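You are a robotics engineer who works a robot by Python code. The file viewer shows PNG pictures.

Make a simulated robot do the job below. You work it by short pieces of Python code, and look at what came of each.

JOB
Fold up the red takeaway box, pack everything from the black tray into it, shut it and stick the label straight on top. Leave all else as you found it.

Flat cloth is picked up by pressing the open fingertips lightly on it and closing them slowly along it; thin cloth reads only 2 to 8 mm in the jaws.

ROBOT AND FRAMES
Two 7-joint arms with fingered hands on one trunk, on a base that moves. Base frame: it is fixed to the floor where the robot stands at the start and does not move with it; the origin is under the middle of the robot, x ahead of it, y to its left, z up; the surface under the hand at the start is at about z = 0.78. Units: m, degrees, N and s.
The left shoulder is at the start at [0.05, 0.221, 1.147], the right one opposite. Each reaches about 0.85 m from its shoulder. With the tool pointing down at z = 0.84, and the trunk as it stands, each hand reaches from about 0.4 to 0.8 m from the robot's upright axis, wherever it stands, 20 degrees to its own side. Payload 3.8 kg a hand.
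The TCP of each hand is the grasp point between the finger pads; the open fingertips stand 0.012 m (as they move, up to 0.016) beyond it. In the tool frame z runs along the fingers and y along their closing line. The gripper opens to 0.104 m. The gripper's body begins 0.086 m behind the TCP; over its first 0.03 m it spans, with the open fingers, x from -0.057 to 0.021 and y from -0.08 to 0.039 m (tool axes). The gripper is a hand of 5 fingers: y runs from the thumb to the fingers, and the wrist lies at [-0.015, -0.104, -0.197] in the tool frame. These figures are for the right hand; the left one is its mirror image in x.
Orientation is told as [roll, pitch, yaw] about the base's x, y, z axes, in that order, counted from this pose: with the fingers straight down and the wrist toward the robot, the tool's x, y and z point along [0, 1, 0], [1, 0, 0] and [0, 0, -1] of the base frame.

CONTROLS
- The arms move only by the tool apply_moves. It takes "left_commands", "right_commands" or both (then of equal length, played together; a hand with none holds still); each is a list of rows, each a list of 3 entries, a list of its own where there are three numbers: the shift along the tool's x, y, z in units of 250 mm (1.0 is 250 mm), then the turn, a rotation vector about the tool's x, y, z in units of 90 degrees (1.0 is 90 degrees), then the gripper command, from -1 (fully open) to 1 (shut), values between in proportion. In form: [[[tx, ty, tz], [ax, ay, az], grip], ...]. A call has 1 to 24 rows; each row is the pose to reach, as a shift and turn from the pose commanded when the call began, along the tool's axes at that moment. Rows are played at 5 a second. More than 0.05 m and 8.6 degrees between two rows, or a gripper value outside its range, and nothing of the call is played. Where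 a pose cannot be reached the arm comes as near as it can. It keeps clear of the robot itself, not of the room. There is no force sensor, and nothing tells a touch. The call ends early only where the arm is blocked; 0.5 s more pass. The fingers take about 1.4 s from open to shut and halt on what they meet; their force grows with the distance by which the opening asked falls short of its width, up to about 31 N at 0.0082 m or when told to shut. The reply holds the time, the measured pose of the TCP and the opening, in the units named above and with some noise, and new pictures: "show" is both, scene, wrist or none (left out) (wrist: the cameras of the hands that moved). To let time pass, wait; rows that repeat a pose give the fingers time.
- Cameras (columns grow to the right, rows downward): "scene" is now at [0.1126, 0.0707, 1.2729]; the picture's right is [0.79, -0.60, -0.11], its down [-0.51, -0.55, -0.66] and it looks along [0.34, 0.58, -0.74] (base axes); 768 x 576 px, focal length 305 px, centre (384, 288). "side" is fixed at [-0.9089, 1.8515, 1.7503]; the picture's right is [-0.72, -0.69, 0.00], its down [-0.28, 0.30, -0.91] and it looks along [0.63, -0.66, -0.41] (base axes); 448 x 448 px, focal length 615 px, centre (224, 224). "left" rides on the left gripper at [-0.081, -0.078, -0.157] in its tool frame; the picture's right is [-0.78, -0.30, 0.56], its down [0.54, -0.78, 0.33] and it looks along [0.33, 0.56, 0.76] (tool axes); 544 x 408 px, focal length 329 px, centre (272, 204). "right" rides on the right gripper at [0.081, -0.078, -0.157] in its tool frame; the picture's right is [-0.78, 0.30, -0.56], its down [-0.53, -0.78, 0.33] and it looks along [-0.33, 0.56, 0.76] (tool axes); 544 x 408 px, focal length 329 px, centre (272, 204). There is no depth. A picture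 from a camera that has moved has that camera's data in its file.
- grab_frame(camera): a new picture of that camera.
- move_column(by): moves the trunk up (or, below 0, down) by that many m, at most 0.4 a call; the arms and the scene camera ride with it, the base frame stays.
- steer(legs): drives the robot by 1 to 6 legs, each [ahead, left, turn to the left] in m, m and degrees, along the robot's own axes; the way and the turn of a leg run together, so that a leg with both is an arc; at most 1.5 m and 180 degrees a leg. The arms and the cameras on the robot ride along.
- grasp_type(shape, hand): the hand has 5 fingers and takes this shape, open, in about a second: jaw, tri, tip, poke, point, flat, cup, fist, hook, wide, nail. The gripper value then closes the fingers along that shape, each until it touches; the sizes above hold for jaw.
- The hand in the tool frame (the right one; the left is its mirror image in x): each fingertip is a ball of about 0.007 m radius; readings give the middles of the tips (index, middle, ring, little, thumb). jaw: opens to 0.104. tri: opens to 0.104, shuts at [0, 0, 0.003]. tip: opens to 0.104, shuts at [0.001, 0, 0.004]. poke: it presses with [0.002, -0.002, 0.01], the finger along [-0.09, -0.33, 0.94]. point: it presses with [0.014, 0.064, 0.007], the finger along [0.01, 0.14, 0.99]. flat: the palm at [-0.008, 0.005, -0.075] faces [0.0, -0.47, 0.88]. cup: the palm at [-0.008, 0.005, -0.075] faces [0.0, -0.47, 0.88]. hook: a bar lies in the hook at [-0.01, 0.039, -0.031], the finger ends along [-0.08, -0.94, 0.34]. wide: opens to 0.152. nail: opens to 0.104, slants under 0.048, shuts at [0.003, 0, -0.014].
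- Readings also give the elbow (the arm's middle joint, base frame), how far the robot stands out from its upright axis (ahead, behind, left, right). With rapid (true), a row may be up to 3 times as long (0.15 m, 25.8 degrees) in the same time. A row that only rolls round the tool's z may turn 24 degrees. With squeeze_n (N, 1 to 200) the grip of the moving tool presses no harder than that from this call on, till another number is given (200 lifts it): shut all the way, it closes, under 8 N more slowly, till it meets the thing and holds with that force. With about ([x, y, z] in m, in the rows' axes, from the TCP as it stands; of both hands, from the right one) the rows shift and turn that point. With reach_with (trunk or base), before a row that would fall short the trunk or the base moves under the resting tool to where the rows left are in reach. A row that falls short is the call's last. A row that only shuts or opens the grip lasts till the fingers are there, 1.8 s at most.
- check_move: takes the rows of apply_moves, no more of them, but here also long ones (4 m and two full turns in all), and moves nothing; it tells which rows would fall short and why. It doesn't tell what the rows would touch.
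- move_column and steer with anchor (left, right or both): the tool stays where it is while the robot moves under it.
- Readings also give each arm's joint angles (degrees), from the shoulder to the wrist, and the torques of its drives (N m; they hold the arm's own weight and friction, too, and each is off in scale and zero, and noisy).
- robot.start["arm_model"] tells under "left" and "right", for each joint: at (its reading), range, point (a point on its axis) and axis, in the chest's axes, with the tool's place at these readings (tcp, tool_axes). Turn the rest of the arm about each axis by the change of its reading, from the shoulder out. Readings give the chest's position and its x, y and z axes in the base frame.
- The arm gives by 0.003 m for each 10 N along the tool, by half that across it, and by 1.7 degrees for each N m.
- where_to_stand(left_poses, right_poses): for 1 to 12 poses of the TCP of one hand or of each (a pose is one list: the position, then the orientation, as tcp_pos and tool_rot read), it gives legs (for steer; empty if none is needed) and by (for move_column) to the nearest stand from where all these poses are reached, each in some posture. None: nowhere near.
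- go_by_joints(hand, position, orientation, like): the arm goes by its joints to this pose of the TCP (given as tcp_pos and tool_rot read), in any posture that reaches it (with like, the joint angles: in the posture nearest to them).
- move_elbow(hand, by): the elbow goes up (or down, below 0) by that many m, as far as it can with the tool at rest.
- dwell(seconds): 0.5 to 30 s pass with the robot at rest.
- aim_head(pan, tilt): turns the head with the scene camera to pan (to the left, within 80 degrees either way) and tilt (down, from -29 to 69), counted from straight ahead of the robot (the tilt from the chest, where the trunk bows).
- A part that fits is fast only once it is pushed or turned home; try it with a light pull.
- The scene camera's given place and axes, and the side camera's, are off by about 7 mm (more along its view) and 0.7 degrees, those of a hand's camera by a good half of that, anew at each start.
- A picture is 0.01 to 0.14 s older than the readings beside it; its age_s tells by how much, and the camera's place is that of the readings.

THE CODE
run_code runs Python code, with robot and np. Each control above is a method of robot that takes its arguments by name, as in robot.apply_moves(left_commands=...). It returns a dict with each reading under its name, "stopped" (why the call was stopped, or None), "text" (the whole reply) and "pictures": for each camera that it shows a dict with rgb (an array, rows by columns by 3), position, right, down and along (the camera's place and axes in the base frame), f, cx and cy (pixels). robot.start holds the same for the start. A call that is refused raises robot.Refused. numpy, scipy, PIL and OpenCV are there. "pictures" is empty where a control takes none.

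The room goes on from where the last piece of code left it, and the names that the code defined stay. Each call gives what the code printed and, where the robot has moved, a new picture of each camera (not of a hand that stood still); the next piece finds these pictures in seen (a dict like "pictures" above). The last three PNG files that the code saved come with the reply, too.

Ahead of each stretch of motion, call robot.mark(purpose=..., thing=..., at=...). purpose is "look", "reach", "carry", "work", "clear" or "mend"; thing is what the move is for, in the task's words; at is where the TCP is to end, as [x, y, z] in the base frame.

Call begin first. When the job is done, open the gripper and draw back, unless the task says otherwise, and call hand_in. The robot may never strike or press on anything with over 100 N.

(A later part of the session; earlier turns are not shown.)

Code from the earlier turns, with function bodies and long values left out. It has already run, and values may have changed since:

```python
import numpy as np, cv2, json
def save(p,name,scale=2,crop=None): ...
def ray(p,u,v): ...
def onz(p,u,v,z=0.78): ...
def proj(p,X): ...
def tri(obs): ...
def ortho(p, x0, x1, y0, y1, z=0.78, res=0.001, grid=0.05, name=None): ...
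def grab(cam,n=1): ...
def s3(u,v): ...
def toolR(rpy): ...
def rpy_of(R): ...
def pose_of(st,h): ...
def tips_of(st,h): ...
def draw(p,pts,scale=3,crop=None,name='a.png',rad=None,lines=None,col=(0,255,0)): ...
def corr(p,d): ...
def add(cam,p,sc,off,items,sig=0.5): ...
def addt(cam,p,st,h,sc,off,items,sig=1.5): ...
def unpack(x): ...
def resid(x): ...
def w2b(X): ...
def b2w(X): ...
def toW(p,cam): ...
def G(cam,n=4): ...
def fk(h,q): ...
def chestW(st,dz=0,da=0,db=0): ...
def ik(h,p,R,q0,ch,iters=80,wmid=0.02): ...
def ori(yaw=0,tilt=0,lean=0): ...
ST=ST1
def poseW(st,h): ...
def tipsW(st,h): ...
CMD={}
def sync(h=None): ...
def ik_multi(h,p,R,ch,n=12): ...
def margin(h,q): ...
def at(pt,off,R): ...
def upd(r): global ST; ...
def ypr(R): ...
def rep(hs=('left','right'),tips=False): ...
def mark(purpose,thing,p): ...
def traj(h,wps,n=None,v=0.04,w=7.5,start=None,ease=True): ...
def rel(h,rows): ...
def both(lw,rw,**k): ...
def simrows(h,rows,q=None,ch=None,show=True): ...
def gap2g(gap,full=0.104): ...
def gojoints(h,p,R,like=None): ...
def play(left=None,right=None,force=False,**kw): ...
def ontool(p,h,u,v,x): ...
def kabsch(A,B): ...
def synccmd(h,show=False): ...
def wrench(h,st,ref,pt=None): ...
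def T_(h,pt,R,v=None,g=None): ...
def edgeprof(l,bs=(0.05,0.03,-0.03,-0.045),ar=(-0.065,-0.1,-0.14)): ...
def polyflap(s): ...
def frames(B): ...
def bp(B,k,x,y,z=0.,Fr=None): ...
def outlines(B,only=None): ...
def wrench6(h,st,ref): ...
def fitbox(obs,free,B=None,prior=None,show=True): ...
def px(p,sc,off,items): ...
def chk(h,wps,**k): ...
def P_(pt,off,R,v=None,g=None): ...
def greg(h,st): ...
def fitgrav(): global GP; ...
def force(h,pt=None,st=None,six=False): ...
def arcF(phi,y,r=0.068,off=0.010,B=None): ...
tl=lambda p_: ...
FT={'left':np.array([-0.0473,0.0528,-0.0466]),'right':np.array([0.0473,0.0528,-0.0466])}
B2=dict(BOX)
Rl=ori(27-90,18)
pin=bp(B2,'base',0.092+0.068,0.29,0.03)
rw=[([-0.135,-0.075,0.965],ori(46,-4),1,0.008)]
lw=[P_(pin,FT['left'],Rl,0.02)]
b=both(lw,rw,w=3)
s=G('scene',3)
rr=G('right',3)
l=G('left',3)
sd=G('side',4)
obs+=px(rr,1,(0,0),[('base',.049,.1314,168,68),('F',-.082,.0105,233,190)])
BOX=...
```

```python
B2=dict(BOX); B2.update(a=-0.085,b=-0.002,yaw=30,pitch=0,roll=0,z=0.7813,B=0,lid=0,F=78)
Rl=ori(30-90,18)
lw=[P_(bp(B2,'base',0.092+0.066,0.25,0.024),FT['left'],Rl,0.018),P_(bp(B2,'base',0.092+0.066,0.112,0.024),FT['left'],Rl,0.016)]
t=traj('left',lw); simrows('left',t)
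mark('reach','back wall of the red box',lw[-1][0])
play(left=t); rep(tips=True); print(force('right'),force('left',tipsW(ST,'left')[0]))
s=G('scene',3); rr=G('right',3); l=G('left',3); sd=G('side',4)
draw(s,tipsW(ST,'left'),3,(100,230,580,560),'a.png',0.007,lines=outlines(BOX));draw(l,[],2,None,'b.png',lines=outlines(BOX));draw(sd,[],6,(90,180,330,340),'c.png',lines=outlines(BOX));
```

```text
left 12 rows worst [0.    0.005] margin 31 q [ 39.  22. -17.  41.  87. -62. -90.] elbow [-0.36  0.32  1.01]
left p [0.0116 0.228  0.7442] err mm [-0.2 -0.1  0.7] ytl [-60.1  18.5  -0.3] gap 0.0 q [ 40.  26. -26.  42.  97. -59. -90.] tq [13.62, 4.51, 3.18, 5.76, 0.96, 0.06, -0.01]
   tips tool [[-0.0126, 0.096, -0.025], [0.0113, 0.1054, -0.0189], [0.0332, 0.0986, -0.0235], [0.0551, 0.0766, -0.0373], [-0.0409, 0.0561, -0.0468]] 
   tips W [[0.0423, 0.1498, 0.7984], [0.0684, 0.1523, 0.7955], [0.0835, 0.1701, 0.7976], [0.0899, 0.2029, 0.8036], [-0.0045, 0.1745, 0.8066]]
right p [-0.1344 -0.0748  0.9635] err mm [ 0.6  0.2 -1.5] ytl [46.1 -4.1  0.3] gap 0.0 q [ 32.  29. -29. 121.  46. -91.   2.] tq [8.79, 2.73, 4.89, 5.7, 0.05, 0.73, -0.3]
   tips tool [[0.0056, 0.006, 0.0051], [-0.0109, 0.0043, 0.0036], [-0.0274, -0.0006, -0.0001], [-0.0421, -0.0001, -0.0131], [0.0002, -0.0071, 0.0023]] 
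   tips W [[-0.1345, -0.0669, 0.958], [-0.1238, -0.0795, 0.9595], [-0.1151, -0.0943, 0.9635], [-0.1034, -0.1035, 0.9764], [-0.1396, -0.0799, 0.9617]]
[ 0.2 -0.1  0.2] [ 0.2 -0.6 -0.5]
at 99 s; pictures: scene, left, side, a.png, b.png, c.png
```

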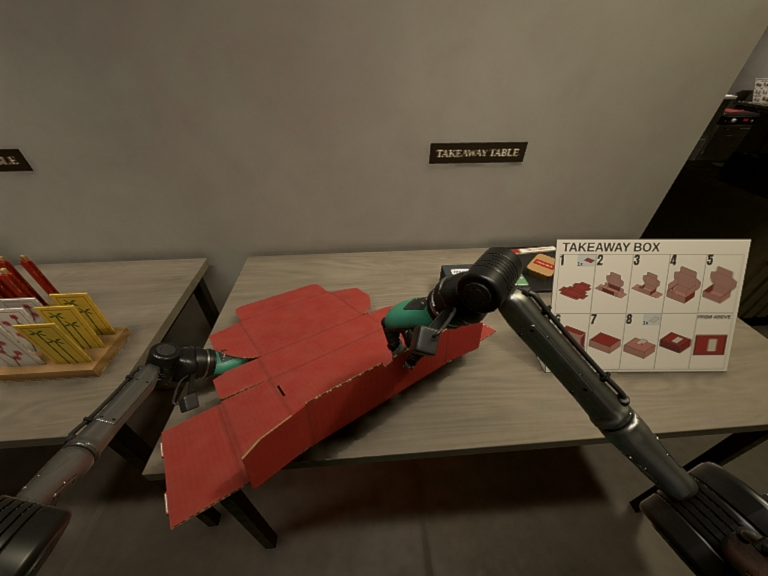

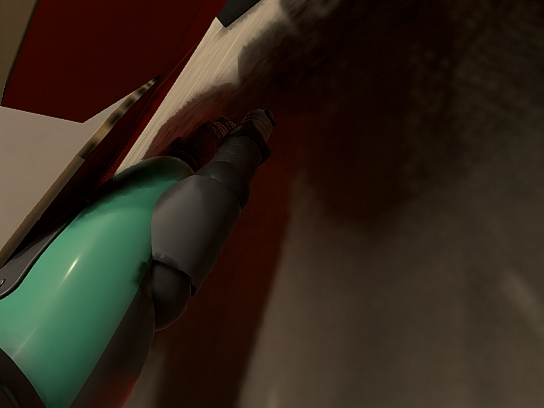

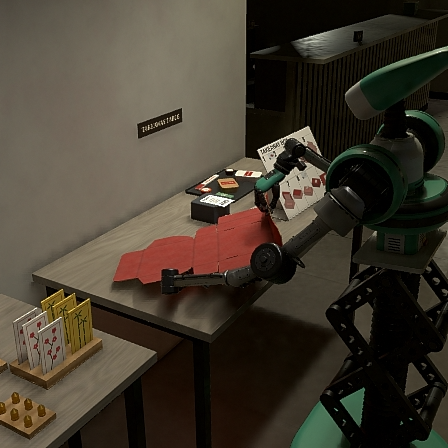

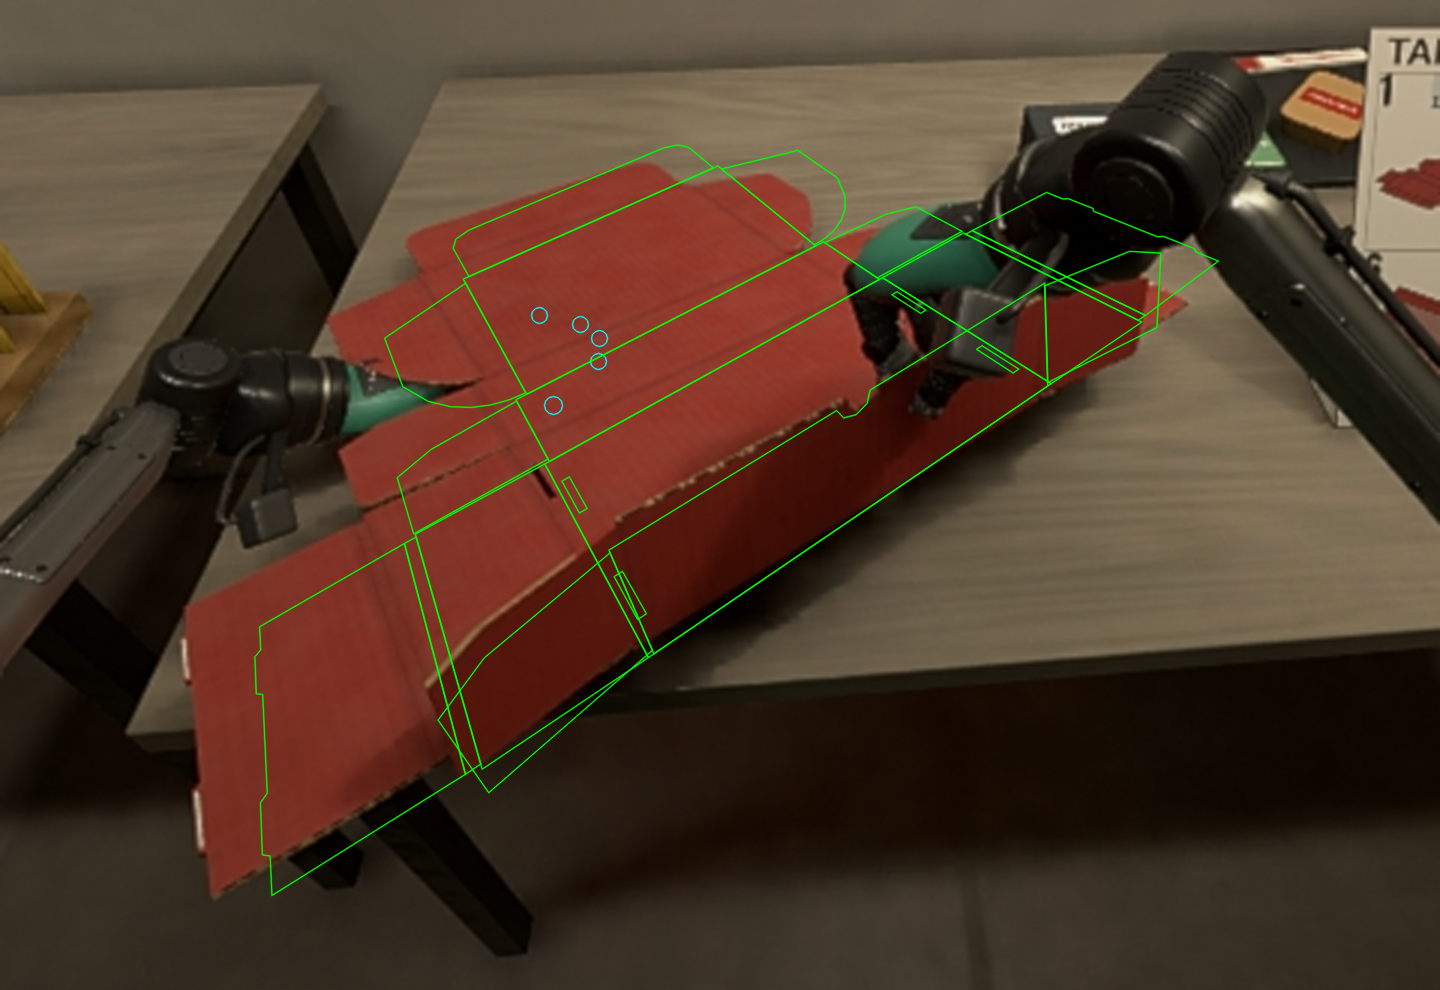

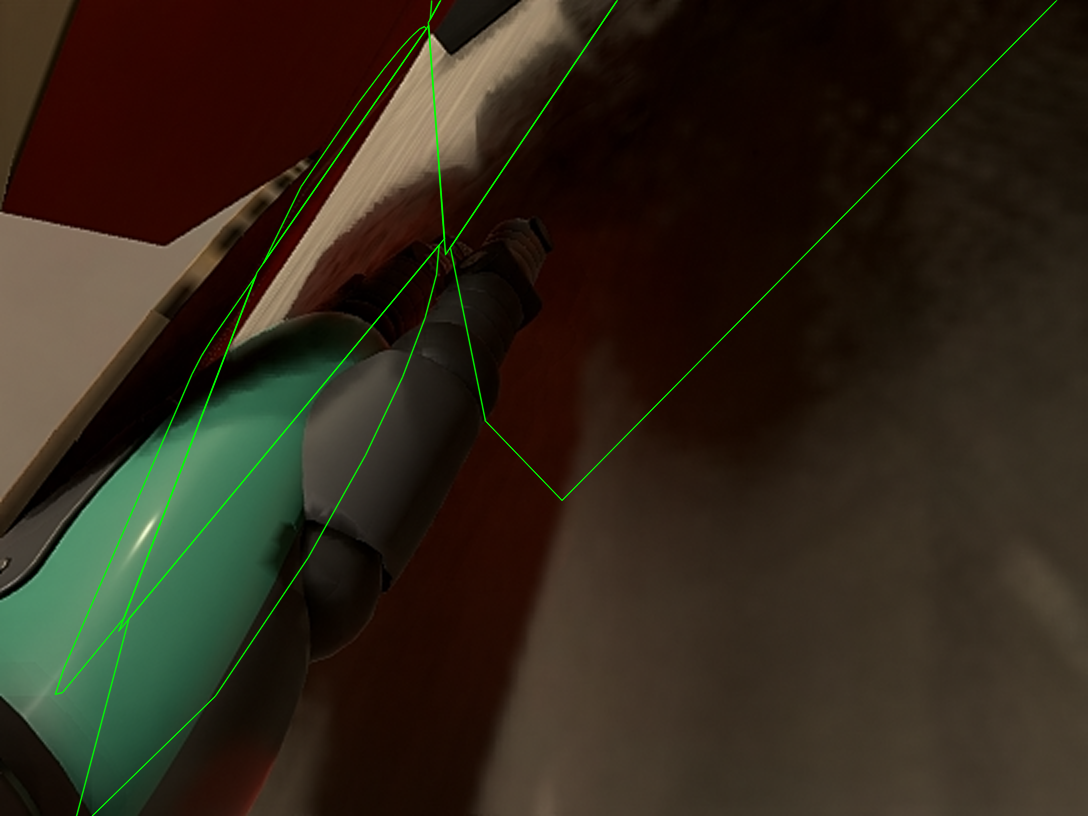

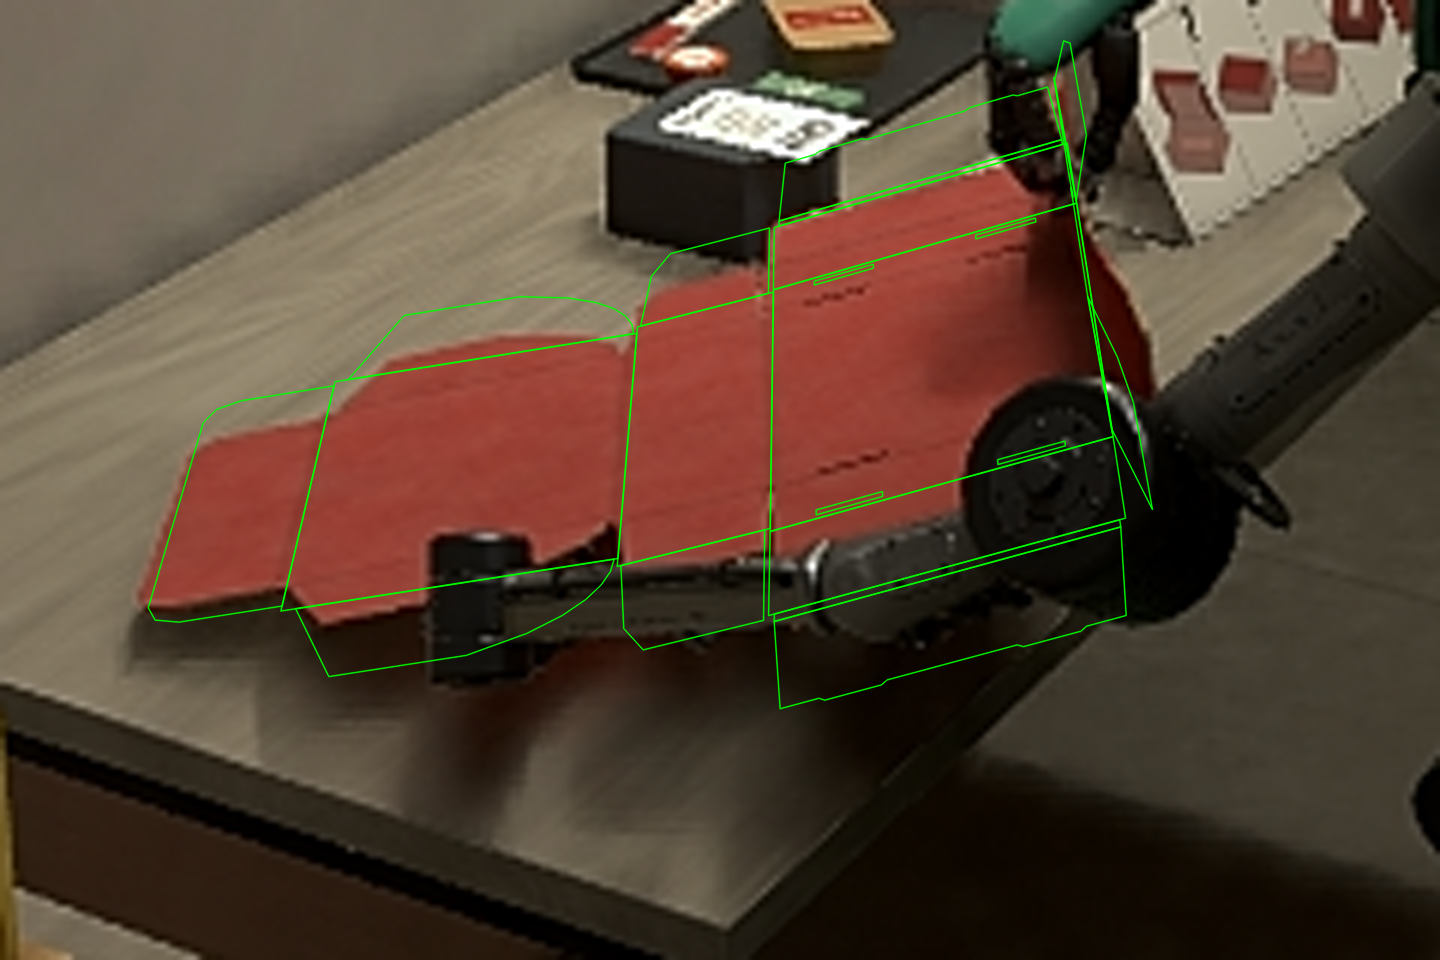

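```python
gp=bp(B2,'F',-0.058,-0.04); print(gp)
mark('carry','red box blank',gp)
play(right=traj('right',[(gp+[0,0,0.004],ori(44,8),1,0.018)])); rep(['right']); print(force('right'),force('left',tipsW(ST,'left')[0]))
s=G('scene',3); rr=G('right',3); sd=G('side',4)
BOX=dict(B2); BOX.update(pitch=-10,z=0.797,B=8)
draw(s,tipsW(ST,'left'),3,(100,200,580,530),'a.png',0.007,lines=outlines(BOX));draw(rr,[],2,None,'b.png',lines=outlines(BOX));draw(sd,[],6,(90,180,330,340),'c.png',lines=outlines(BOX));
```

```text
[-0.1551 -0.0887  0.838 ]
right p [-0.1543 -0.0889  0.843 ] err mm [ 0.8 -0.3  1. ] ytl [43.8  7.9 -0.4] gap 0.0 q [  6.  37. -26. 121.  38. -57.  -6.] tq [5.63, 4.05, 4.0, 6.59, -0.07, 0.69, -0.05]
[-0.1 -0.2  1.6] [ 0.8 -0.4 -1.2]
at 101 s; pictures: scene, right, side, a.png, b.png, c.png
```

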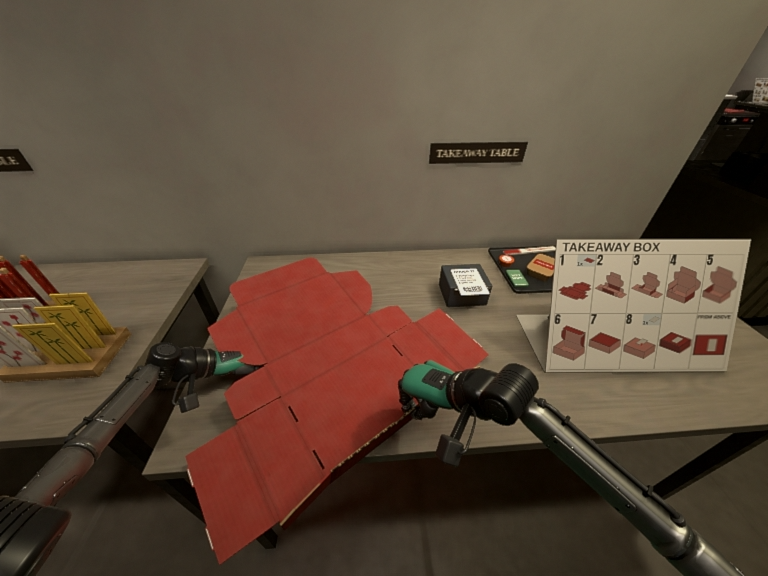

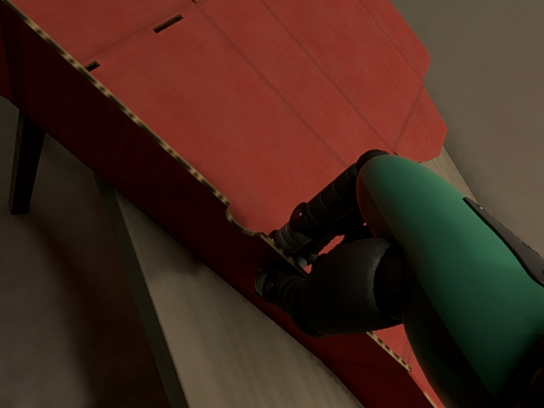

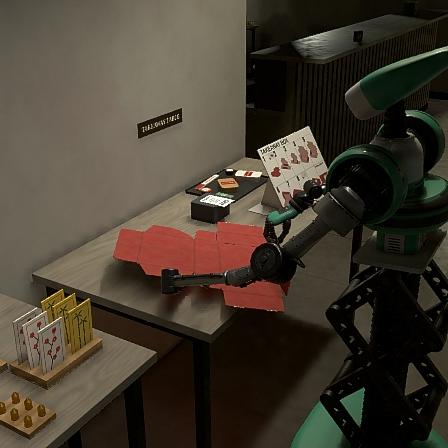

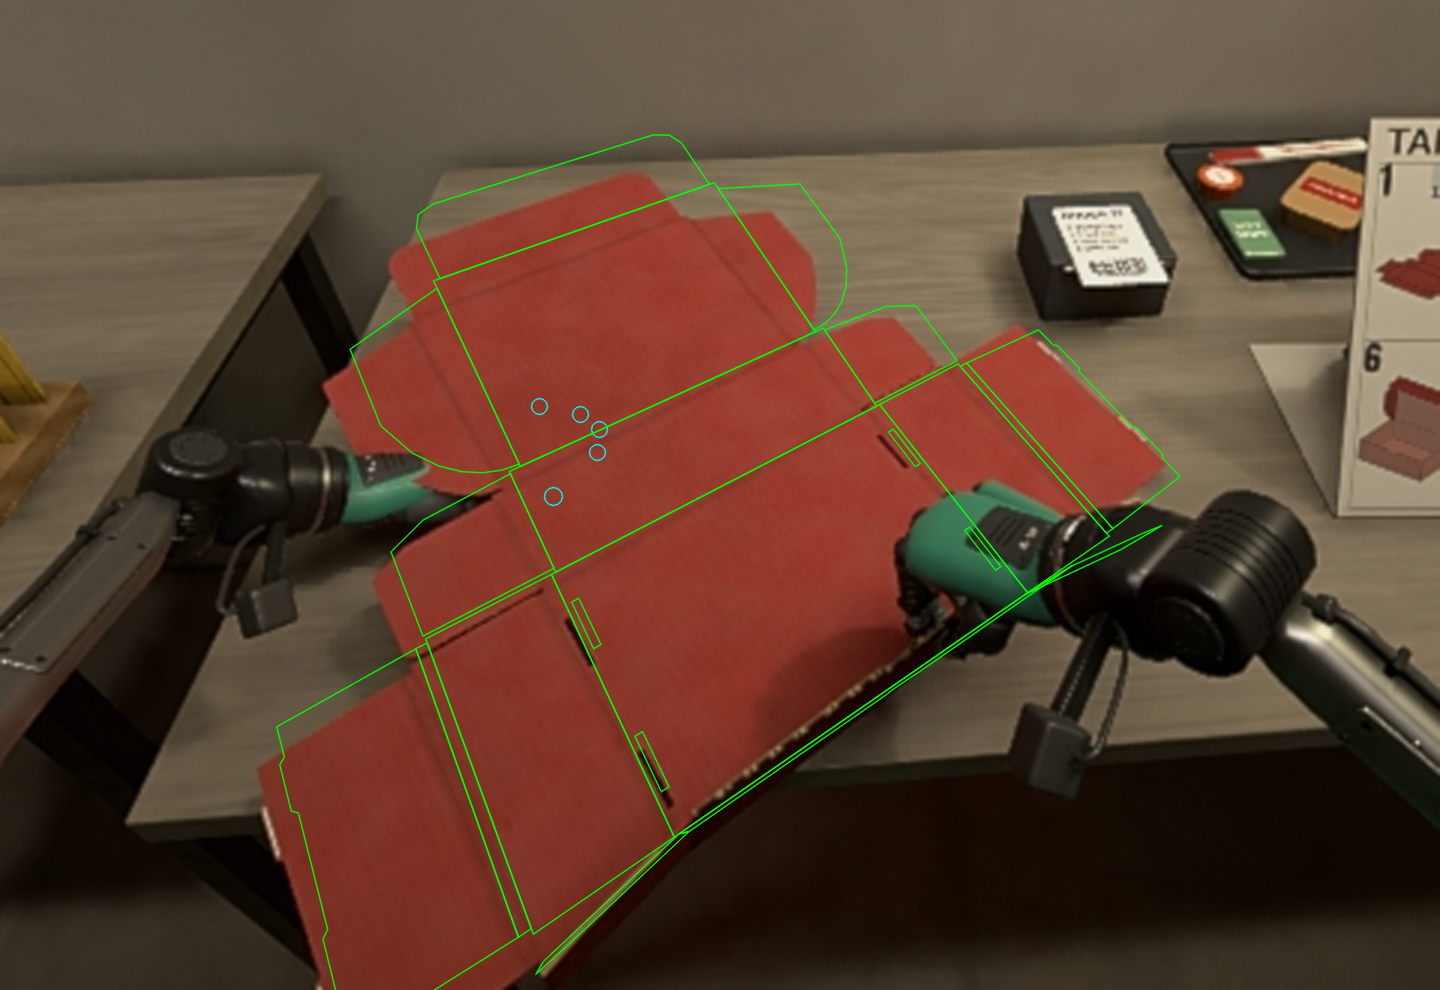

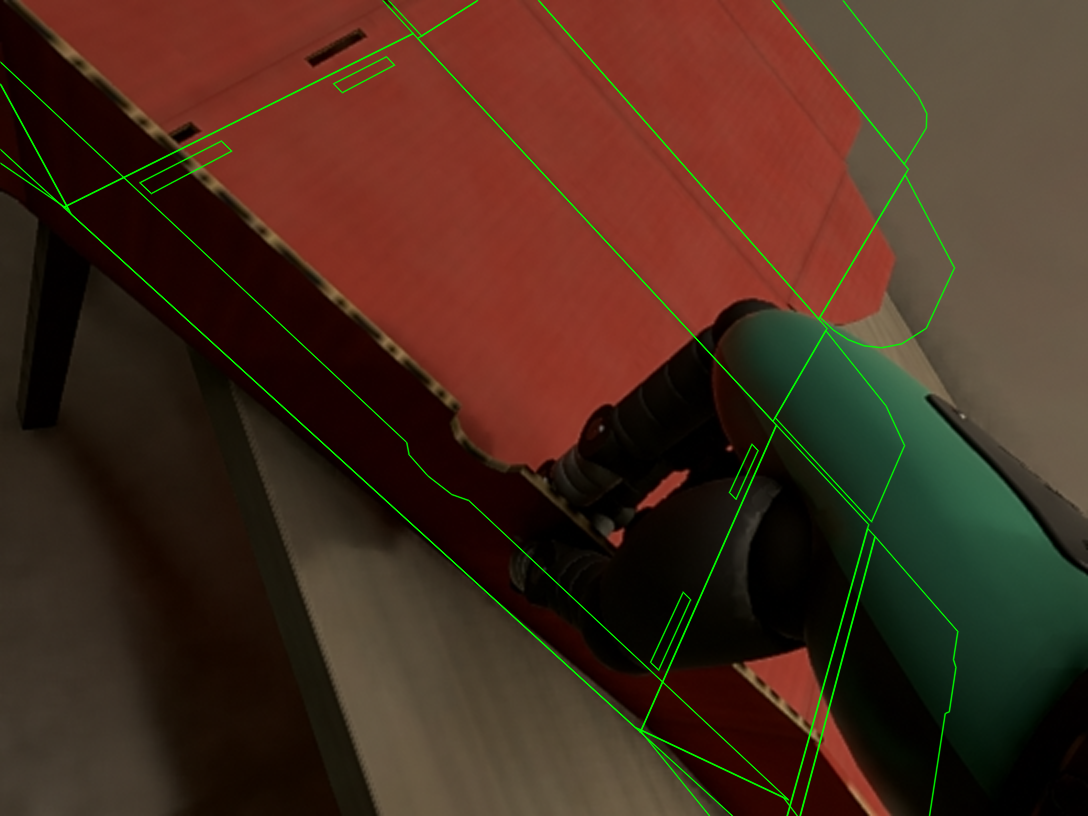

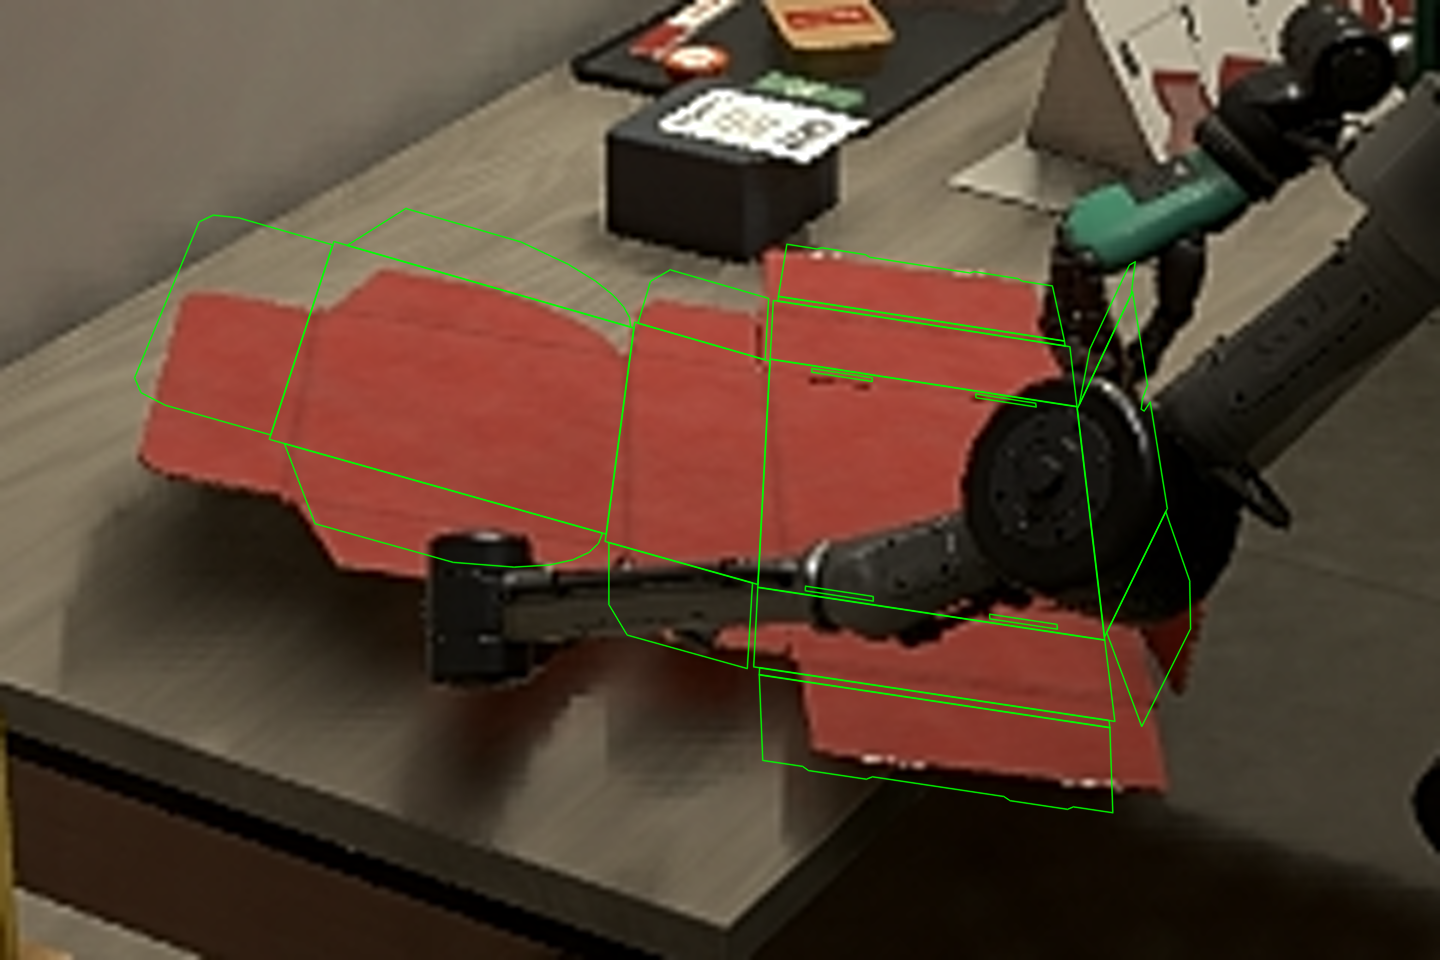

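```python
obs=px(s,3,(100,200),[('IL',.0853,.0807,257,769),('IR',.0853,-.0807,1019,325),('IR',-.0853,-.0807,1166,463),('fL',.1465,.073,322,386),('fR',.1465,-.073,772,211),('base',.049,.1314,579,642),('base',.049,-.1314,893,451),('base',.0939,.1364,543,590),('eBL',.0656,.087,372,580),('lid',.002,.127,502,490)])
obs+=px(sd,6,(90,180),[('IL',.0853,.0807,811,749),('IL',-.0853,.0807,1168,790),('fL',.1465,.073,338,566),('fR',.1465,-.073,381,269),('IR',.0853,-.0807,763,249),('base',.049,-.1314,840,382)])
obs+=px(rr,2,(0,0),[('base',.049,.1314,337,48),('F',-.082,.0105,457,406)])
BOX=fitbox(obs,['a','b','yaw','z','pitch','roll','B','lid','F','SL','SR','fL'],prior=dict(SL=(0,3),SR=(0,3),fL=(0,3),B=(3,5),lid=(3,5)))
B2=dict(BOX); B2.update(pitch=0,roll=0,z=0.7813,B=0,lid=0,F=78)
hp=bp(B2,'base',-0.028,0.01); Rh=ori(B2['yaw'],8); print(hp)
p0=CMD['right'][0]; R0_=CMD['right'][1]
rw=[(p0,R0_,gap2g(0.022))]+traj('right',[(p0+[-0.003,-0.002,0.042],ori(40,8),gap2g(0.022),0.02),([hp[0]-0.01,hp[1]-0.012,0.885],Rh,0.9,0.03),([hp[0],hp[1],0.83],Rh,0.9,0.025),([hp[0],hp[1],0.80],Rh,0.9,0.012),([hp[0],hp[1],0.784],Rh,0.9,0.006)],start=(p0,R0_,gap2g(0.022)))
simrows('right',rw)
mark('reach','floor of the red box',rw[-1][0])
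play(right=rw); rep(tips=True); print(force('right'),force('left',tipsW(ST,'left')[0]))
s=G('scene',3); rr=G('right',3); sd=G('side',4); l=G('left',3)
BOX=dict(B2); BOX.update(B=24,fL=10)
draw(s,tipsW(ST,'left'),3,(100,200,580,530),'a.png',0.007,lines=outlines(BOX));draw(rr,[],2,None,'b.png',lines=outlines(BOX));draw(l,[],2,None,'c.png',lines=outlines(BOX));
```

```text
{'a': -0.0938, 'b': 0.0006, 'yaw': 33.4703, 'z': 0.8024, 'pitch': -9.2167, 'roll': 1.8771, 'B': 1.1403, 'lid': 1.9845, 'F': 89.1284, 'SL': -0.6027, 'SR': 2.5404, 'fL': 1.6982} res 0.9 
[-0.1227 -0.0065  0.7813]
right 15 rows worst [0.    0.001] margin 17 q [ 15.  24. -43. 105.  14. -53.  16.] elbow [-0.46 -0.32  0.95]
STOPPED: stopped in row 13 (right hand): the arm was blocked; the commanded pose is now the measured one
['stopped in row 13 (right hand): the arm was blocked; the commanded pose is now the measured one']
left p [0.0105 0.2273 0.7439] err mm [-1.3 -0.8  0.4] ytl [-60.7  18.8  -0.8] gap 0.0 q [ 40.  25. -26.  40.  97. -60. -91.] tq [14.18, 3.03, 2.87, 5.74, 1.18, -0.39, -0.13]
   tips tool [[-0.0126, 0.096, -0.025], [0.0113, 0.1054, -0.0189], [0.0332, 0.0986, -0.0235], [0.0551, 0.0766, -0.0373], [-0.0409, 0.0561, -0.0468]] 
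   tips W [[0.0407, 0.1493, 0.7987], [0.0669, 0.1515, 0.7956], [0.0821, 0.1691, 0.7975], [0.0889, 0.2019, 0.8032], [-0.0058, 0.1745, 0.8068]]
right p [-0.1156 -0.005   0.842 ] err mm [0. 0. 0.] ytl [33.5  9.3 -0.9] gap 0.0093 q [ 14.  20. -37. 112.  14. -62.  10.] tq [5.51, 0.43, 2.14, 6.16, -0.16, 0.9, -0.16]
   tips tool [[0.0069, 0.0114, 0.0029], [-0.0116, 0.0095, 0.0033], [-0.0276, 0.0105, 0.0005], [-0.0428, 0.0171, -0.0119], [-0.0008, -0.0012, -0.0023]] 
   tips W [[-0.1096, 0.0072, 0.8409], [-0.1009, -0.0092, 0.8405], [-0.0917, -0.0222, 0.8436], [-0.0796, -0.0322, 0.8572], [-0.1165, -0.0065, 0.8441]]
[-3.3 -3.   5.8] [ 1.3  0.7 -1.3]
at 107 s; pictures: scene, right, side, a.png, b.png, c.png
```

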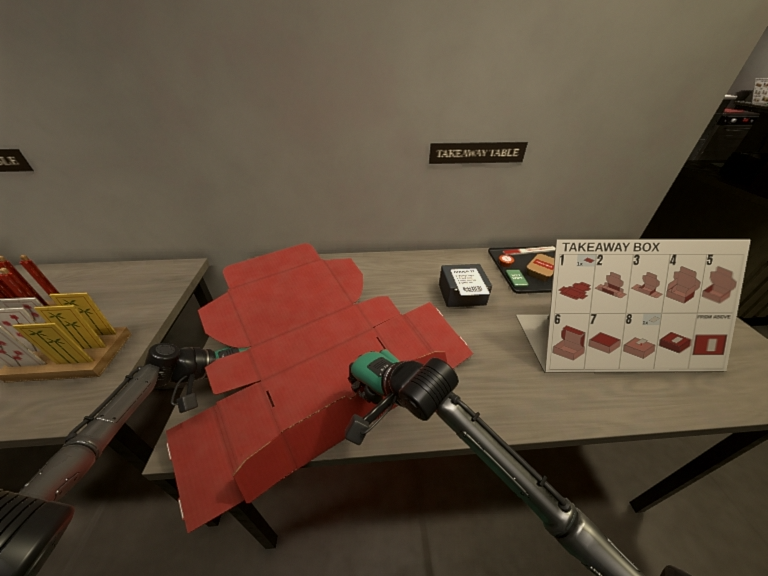

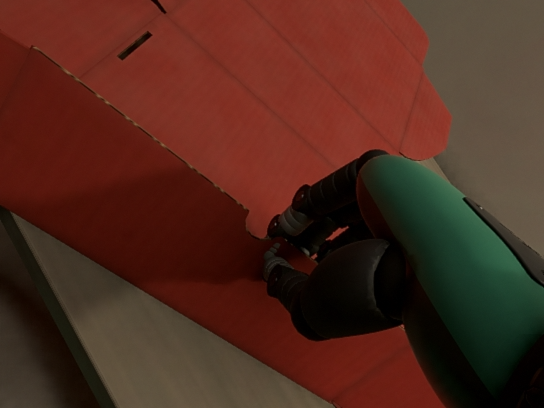

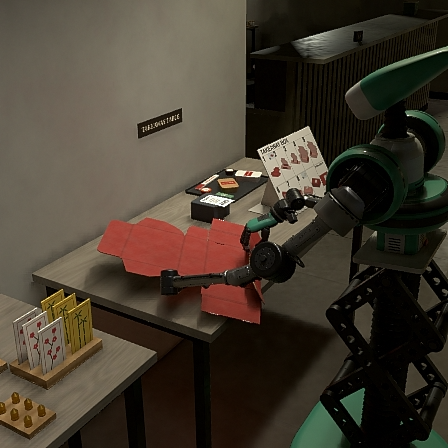

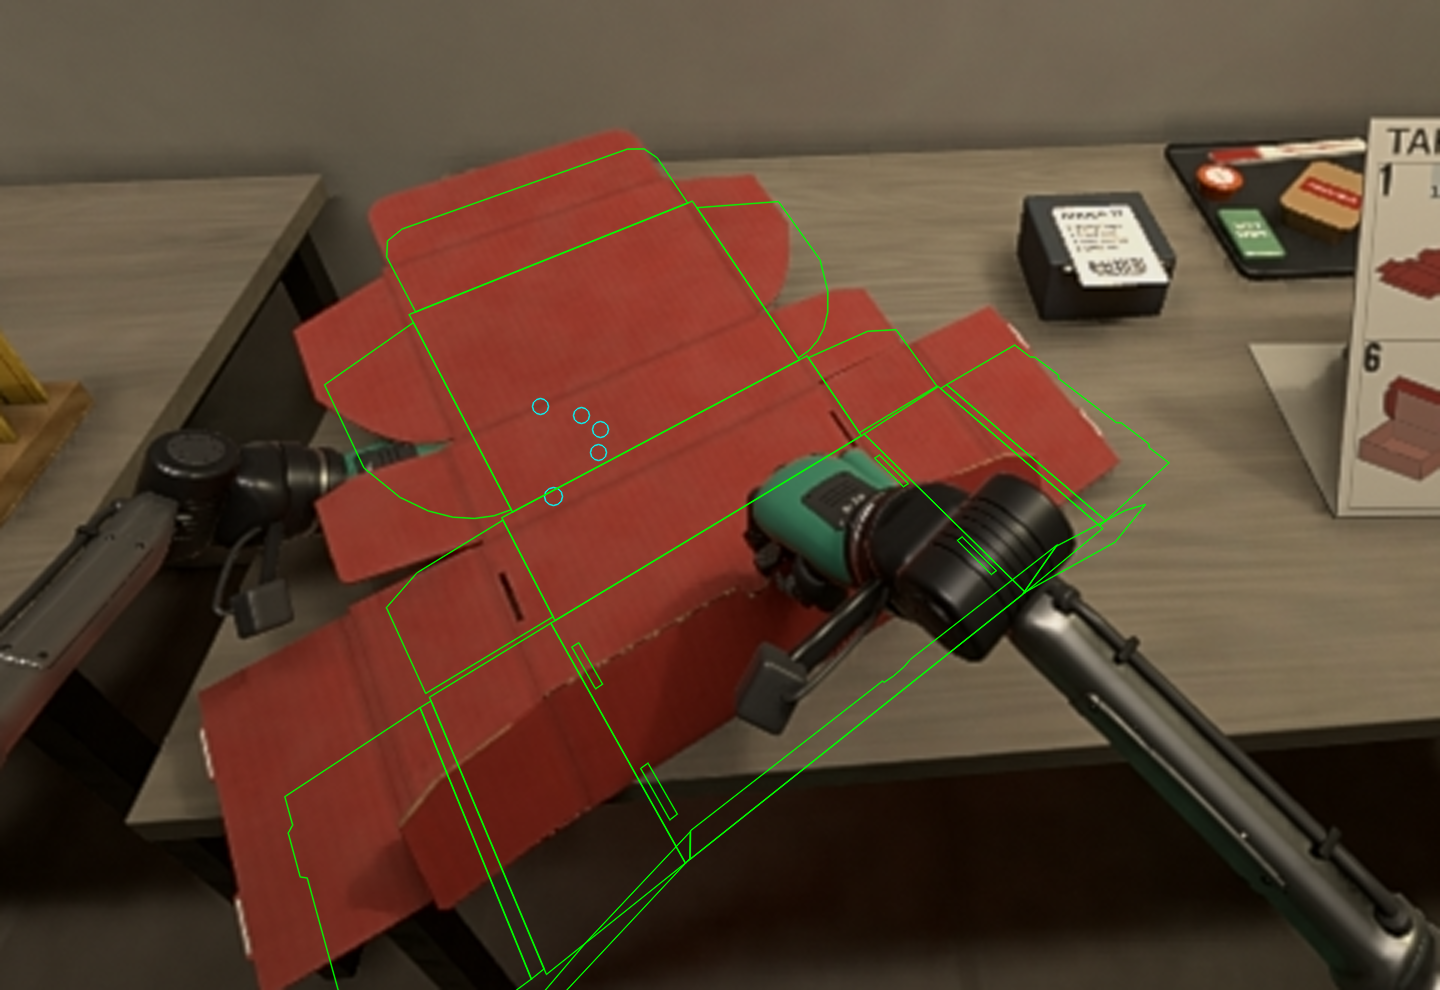

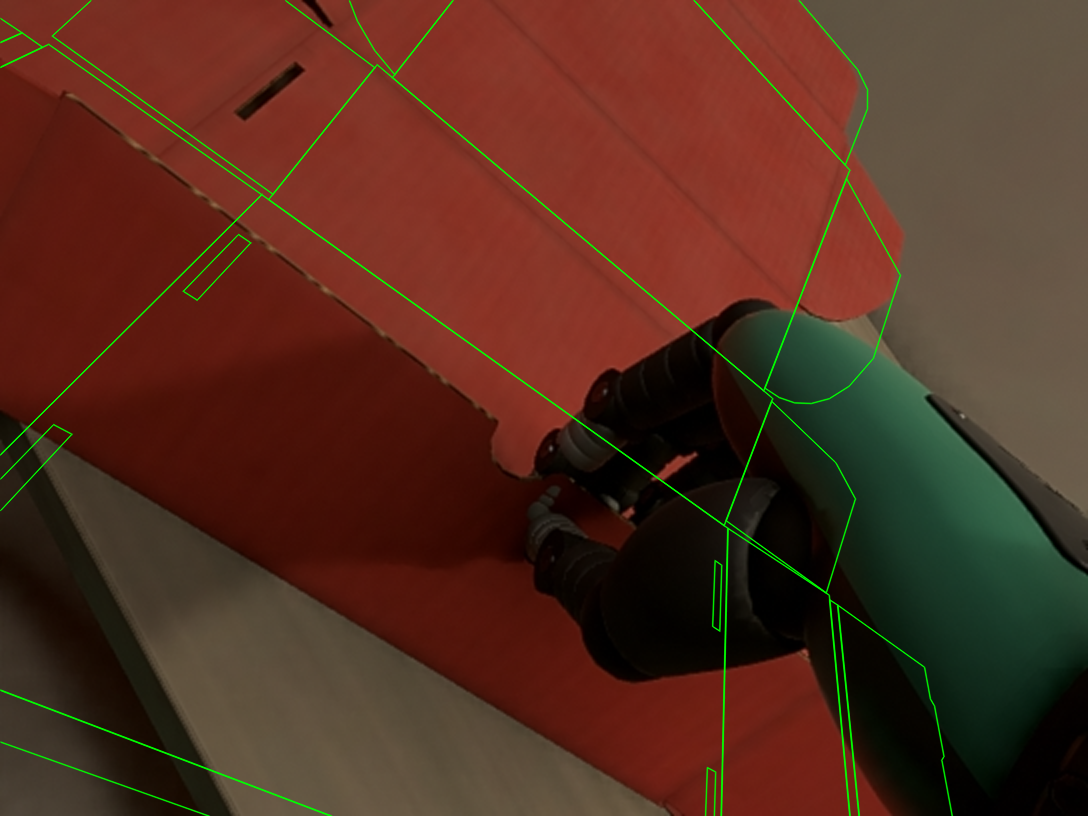

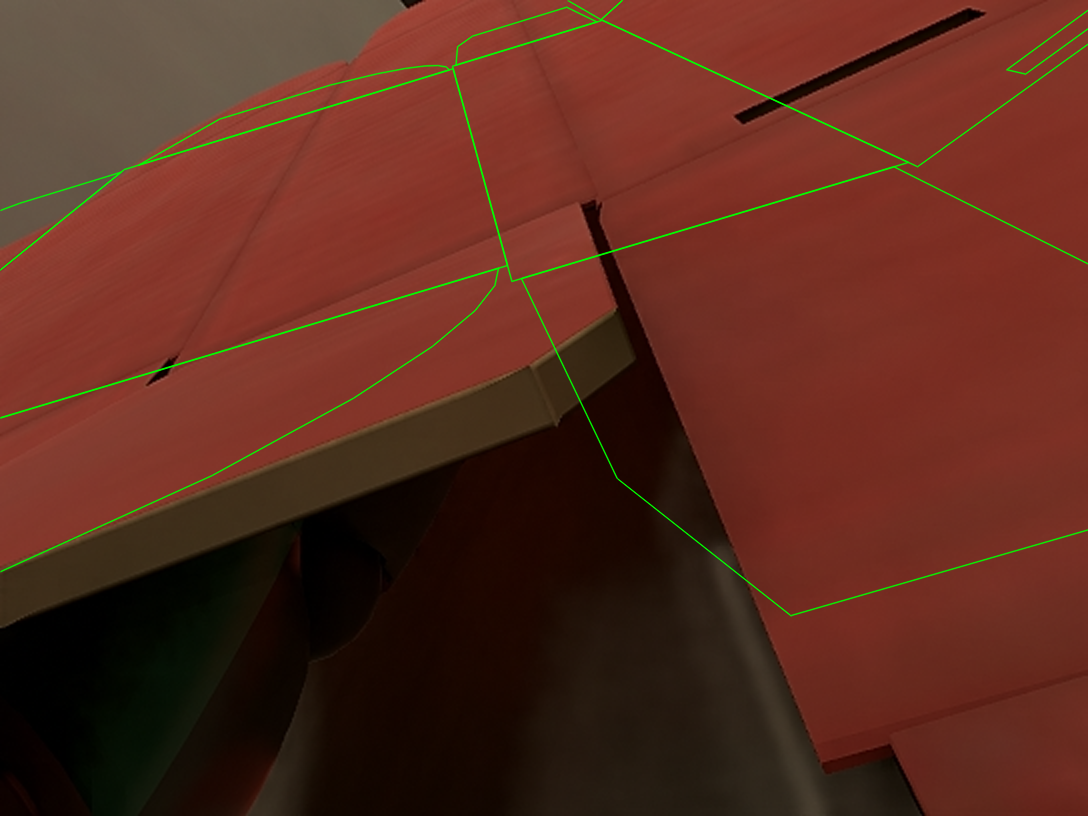

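```python
synccmd('right',True)
obs=px(s,3,(100,200),[('IL',.0853,.0807,199,692),('IR',.0853,-.0807,991,307),('IR',-.0853,-.0807,1119,461),('fL',.1465,.073,294,330),('fR',.1465,-.073,753,175),('base',.049,.1314,512,597),('base',.049,-.1314,842,428),('base',.0939,.1364,482,543),('eBL',.0656,.087,316,506),('lid',.002,.127,451,442),('F',-.082,.135,545,692)])
obs+=px(rr,2,(0,0),[('base',.049,.1314,270,91),('F',-.082,.0105,494,420),('F',-.082,.135,64,93)])
obs+=px(l,2,(0,0),[('base',.049,.1314,860,66),('base',.0939,.1364,597,202)])
BOX.update(F=135,pitch=-12,z=0.8,a=-0.06,b=0.04)
BOX=fitbox(obs,['a','b','yaw','z','pitch','roll','B','lid','F','SL','SR','fL','eBL'],prior=dict(SL=(0,3),SR=(0,3),fL=(0,3),B=(3,5),lid=(3,5)))
Fr=frames(BOX); print('tips in F frame',((tipsW(ST,'right')-Fr['F'][0])@Fr['F'][1]).round(4)); print('left tips in B frame',((tipsW(ST,'left')-Fr['B'][0])@Fr['B'][1]).round(4))
draw(sd,[],6,(90,180,330,340),'c.png',lines=outlines(BOX));
```

```text
right cmd shift mm [ 0.2 -1.3 -2.7] [33.6  9.7 -0.8] rms 0.00073
{'a': -0.0719, 'b': 0.0466, 'yaw': 29.2098, 'z': 0.8049, 'pitch': -13.4247, 'roll': -0.5205, 'B': 2.4592, 'lid': -0.4952, 'F': 133.2433, 'SL': 0.4428, 'SR': 2.1473, 'fL': 1.4124, 'eBL': 19.6414} res 2.6 [-0.8  1.4 -0.1  0.6  1.   0.5 -0.   0.5 -0.1 -0.7  0.1  0.8  0.6  0.7 -0.1  1.1 -0.  -0.   1.2  0.2 -0.6  1.1 -2.6  1.1  0.6  0.   0.1  0.4 -0.7 -0.9 -1.4  0.8  0.1
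  0.7  0.5 -0.1 -0.7]
tips in F frame [[-0.0682 -0.0164  0.0039]
 [-0.0675 -0.035   0.0039]
 [-0.071  -0.0509  0.0039]
 [-0.0855 -0.0656  0.0022]
 [-0.0647 -0.0251 -0.0086]]
left tips in B frame [[ 0.0491  0.035  -0.0423]
 [ 0.0712  0.0243 -0.0519]
 [ 0.0928  0.0323 -0.056 ]
 [ 0.1155  0.0576 -0.0563]
 [ 0.0242  0.0796 -0.0263]]
at 107 s; pictures: scene, side, c.png
```

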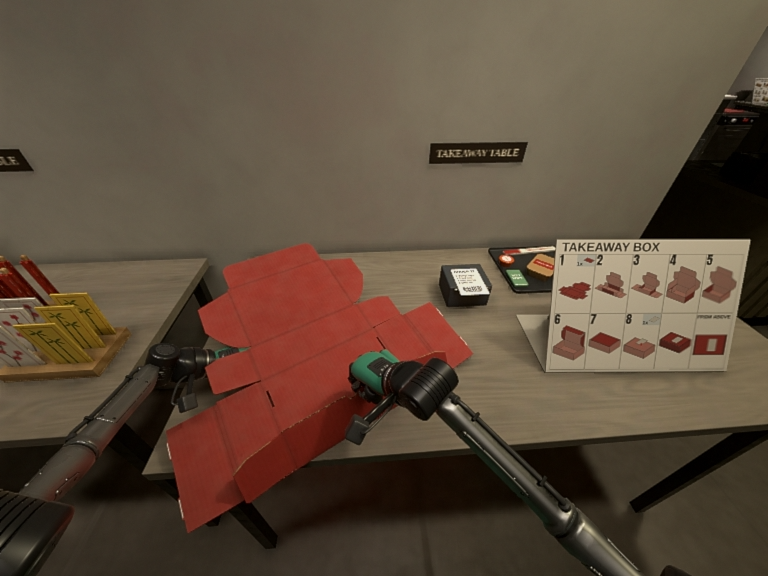

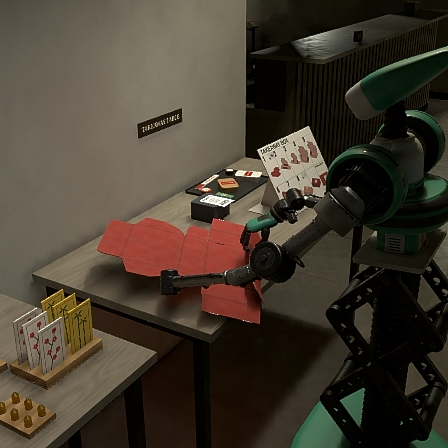

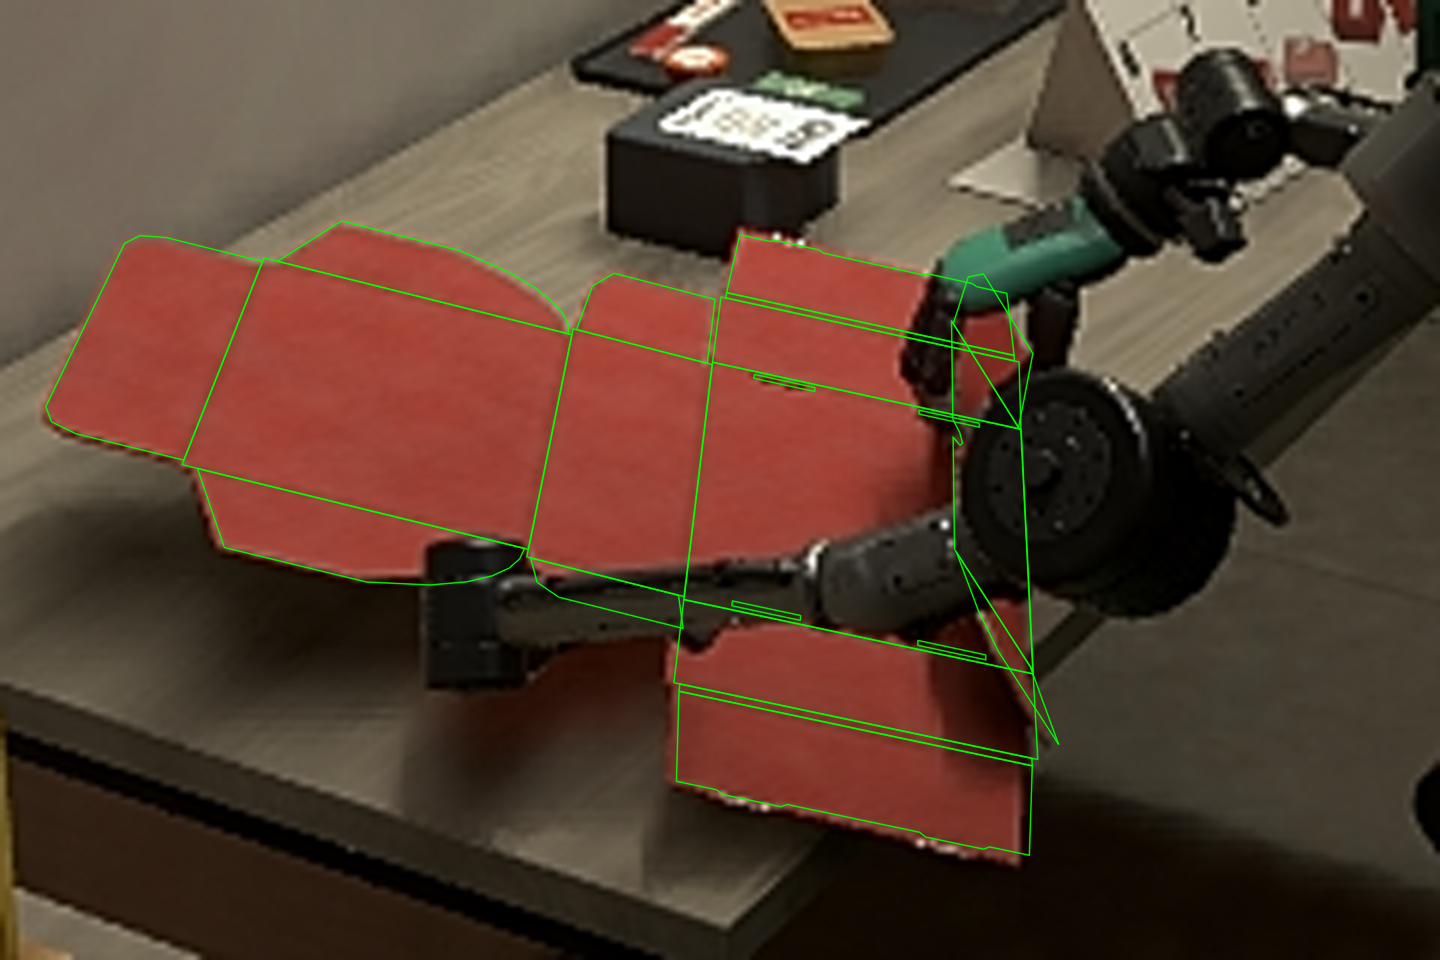

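```python
B3=dict(BOX); B3.update(a=-0.086,b=0.012,yaw=30,pitch=0,roll=0,z=0.7813,B=0,lid=0,F=80)
gp=bp(B3,'F',-0.066,-0.025); print(gp,CMD['right'][0])
Rq=ori(32,8); p0=CMD['right'][0]
mark('mend','front wall of the red box',gp)
rw=traj('right',[(p0+[-0.012,-0.012,0.009],Rq,0.9,0.008),(gp+[0,0,0.003],Rq,0.9,0.012)])
play(right=rw)
play(right=[(rw[-1][0],Rq,gap2g(0.055))])
play(right=traj('right',[(gp+[0,0,0.042],Rq,None,0.015)]))
rep(tips=True); print(force('right'),force('left',tipsW(ST,'left')[0]))
s=G('scene',3); rr=G('right',3); sd=G('side',4); l=G('left',3)
BOX=dict(B3); BOX.update(pitch=-10,z=0.8,F=80)
draw(s,tipsW(ST,'left'),3,(100,200,580,530),'a.png',0.007,lines=outlines(BOX));draw(rr,[],2,None,'b.png',lines=outlines(BOX));draw(sd,[],6,(90,180,330,340),'c.png',lines=outlines(BOX));
```

```text
[-0.1631 -0.0614  0.8463] [-0.1154 -0.0063  0.8393]
left p [0.0107 0.2281 0.7436] err mm [-1.1 -0.   0.1] ytl [-60.3  18.6  -0.4] gap 0.0 q [ 40.  25. -26.  41.  97. -60. -91.] tq [14.11, 3.83, 3.28, 5.57, 1.12, -0.09, -0.05]
   tips tool [[-0.0126, 0.096, -0.025], [0.0113, 0.1054, -0.0189], [0.0332, 0.0986, -0.0235], [0.0551, 0.0766, -0.0373], [-0.0409, 0.0561, -0.0468]] 
   tips W [[0.0411, 0.1499, 0.798], [0.0673, 0.1523, 0.7951], [0.0824, 0.17, 0.7971], [0.089, 0.2028, 0.803], [-0.0056, 0.1748, 0.8061]]
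right p [-0.1633 -0.0608  0.8893] err mm [-0.2  0.5  1. ] ytl [32.2  7.9  0.2] gap 0.0543 q [  7.  30. -29. 130.  20. -70.  13.] tq [5.75, 2.82, 3.51, 7.33, -0.12, 0.88, -0.16]
   tips tool [[0.0062, 0.0352, 0.0047], [-0.0111, 0.034, 0.0042], [-0.0277, 0.0356, 0.0011], [-0.0432, 0.0371, -0.0118], [-0.0003, -0.0367, 0.0038]] 
   tips W [[-0.1365, -0.0367, 0.8895], [-0.1284, -0.052, 0.8898], [-0.1186, -0.0654, 0.893], [-0.1105, -0.0787, 0.9059], [-0.1935, -0.0802, 0.8805]]
[ 0.1 -0.4  0.1] [ 0.6 -0.3 -1.1]
at 112 s; pictures: scene, right, side, a.png, b.png, c.png
```

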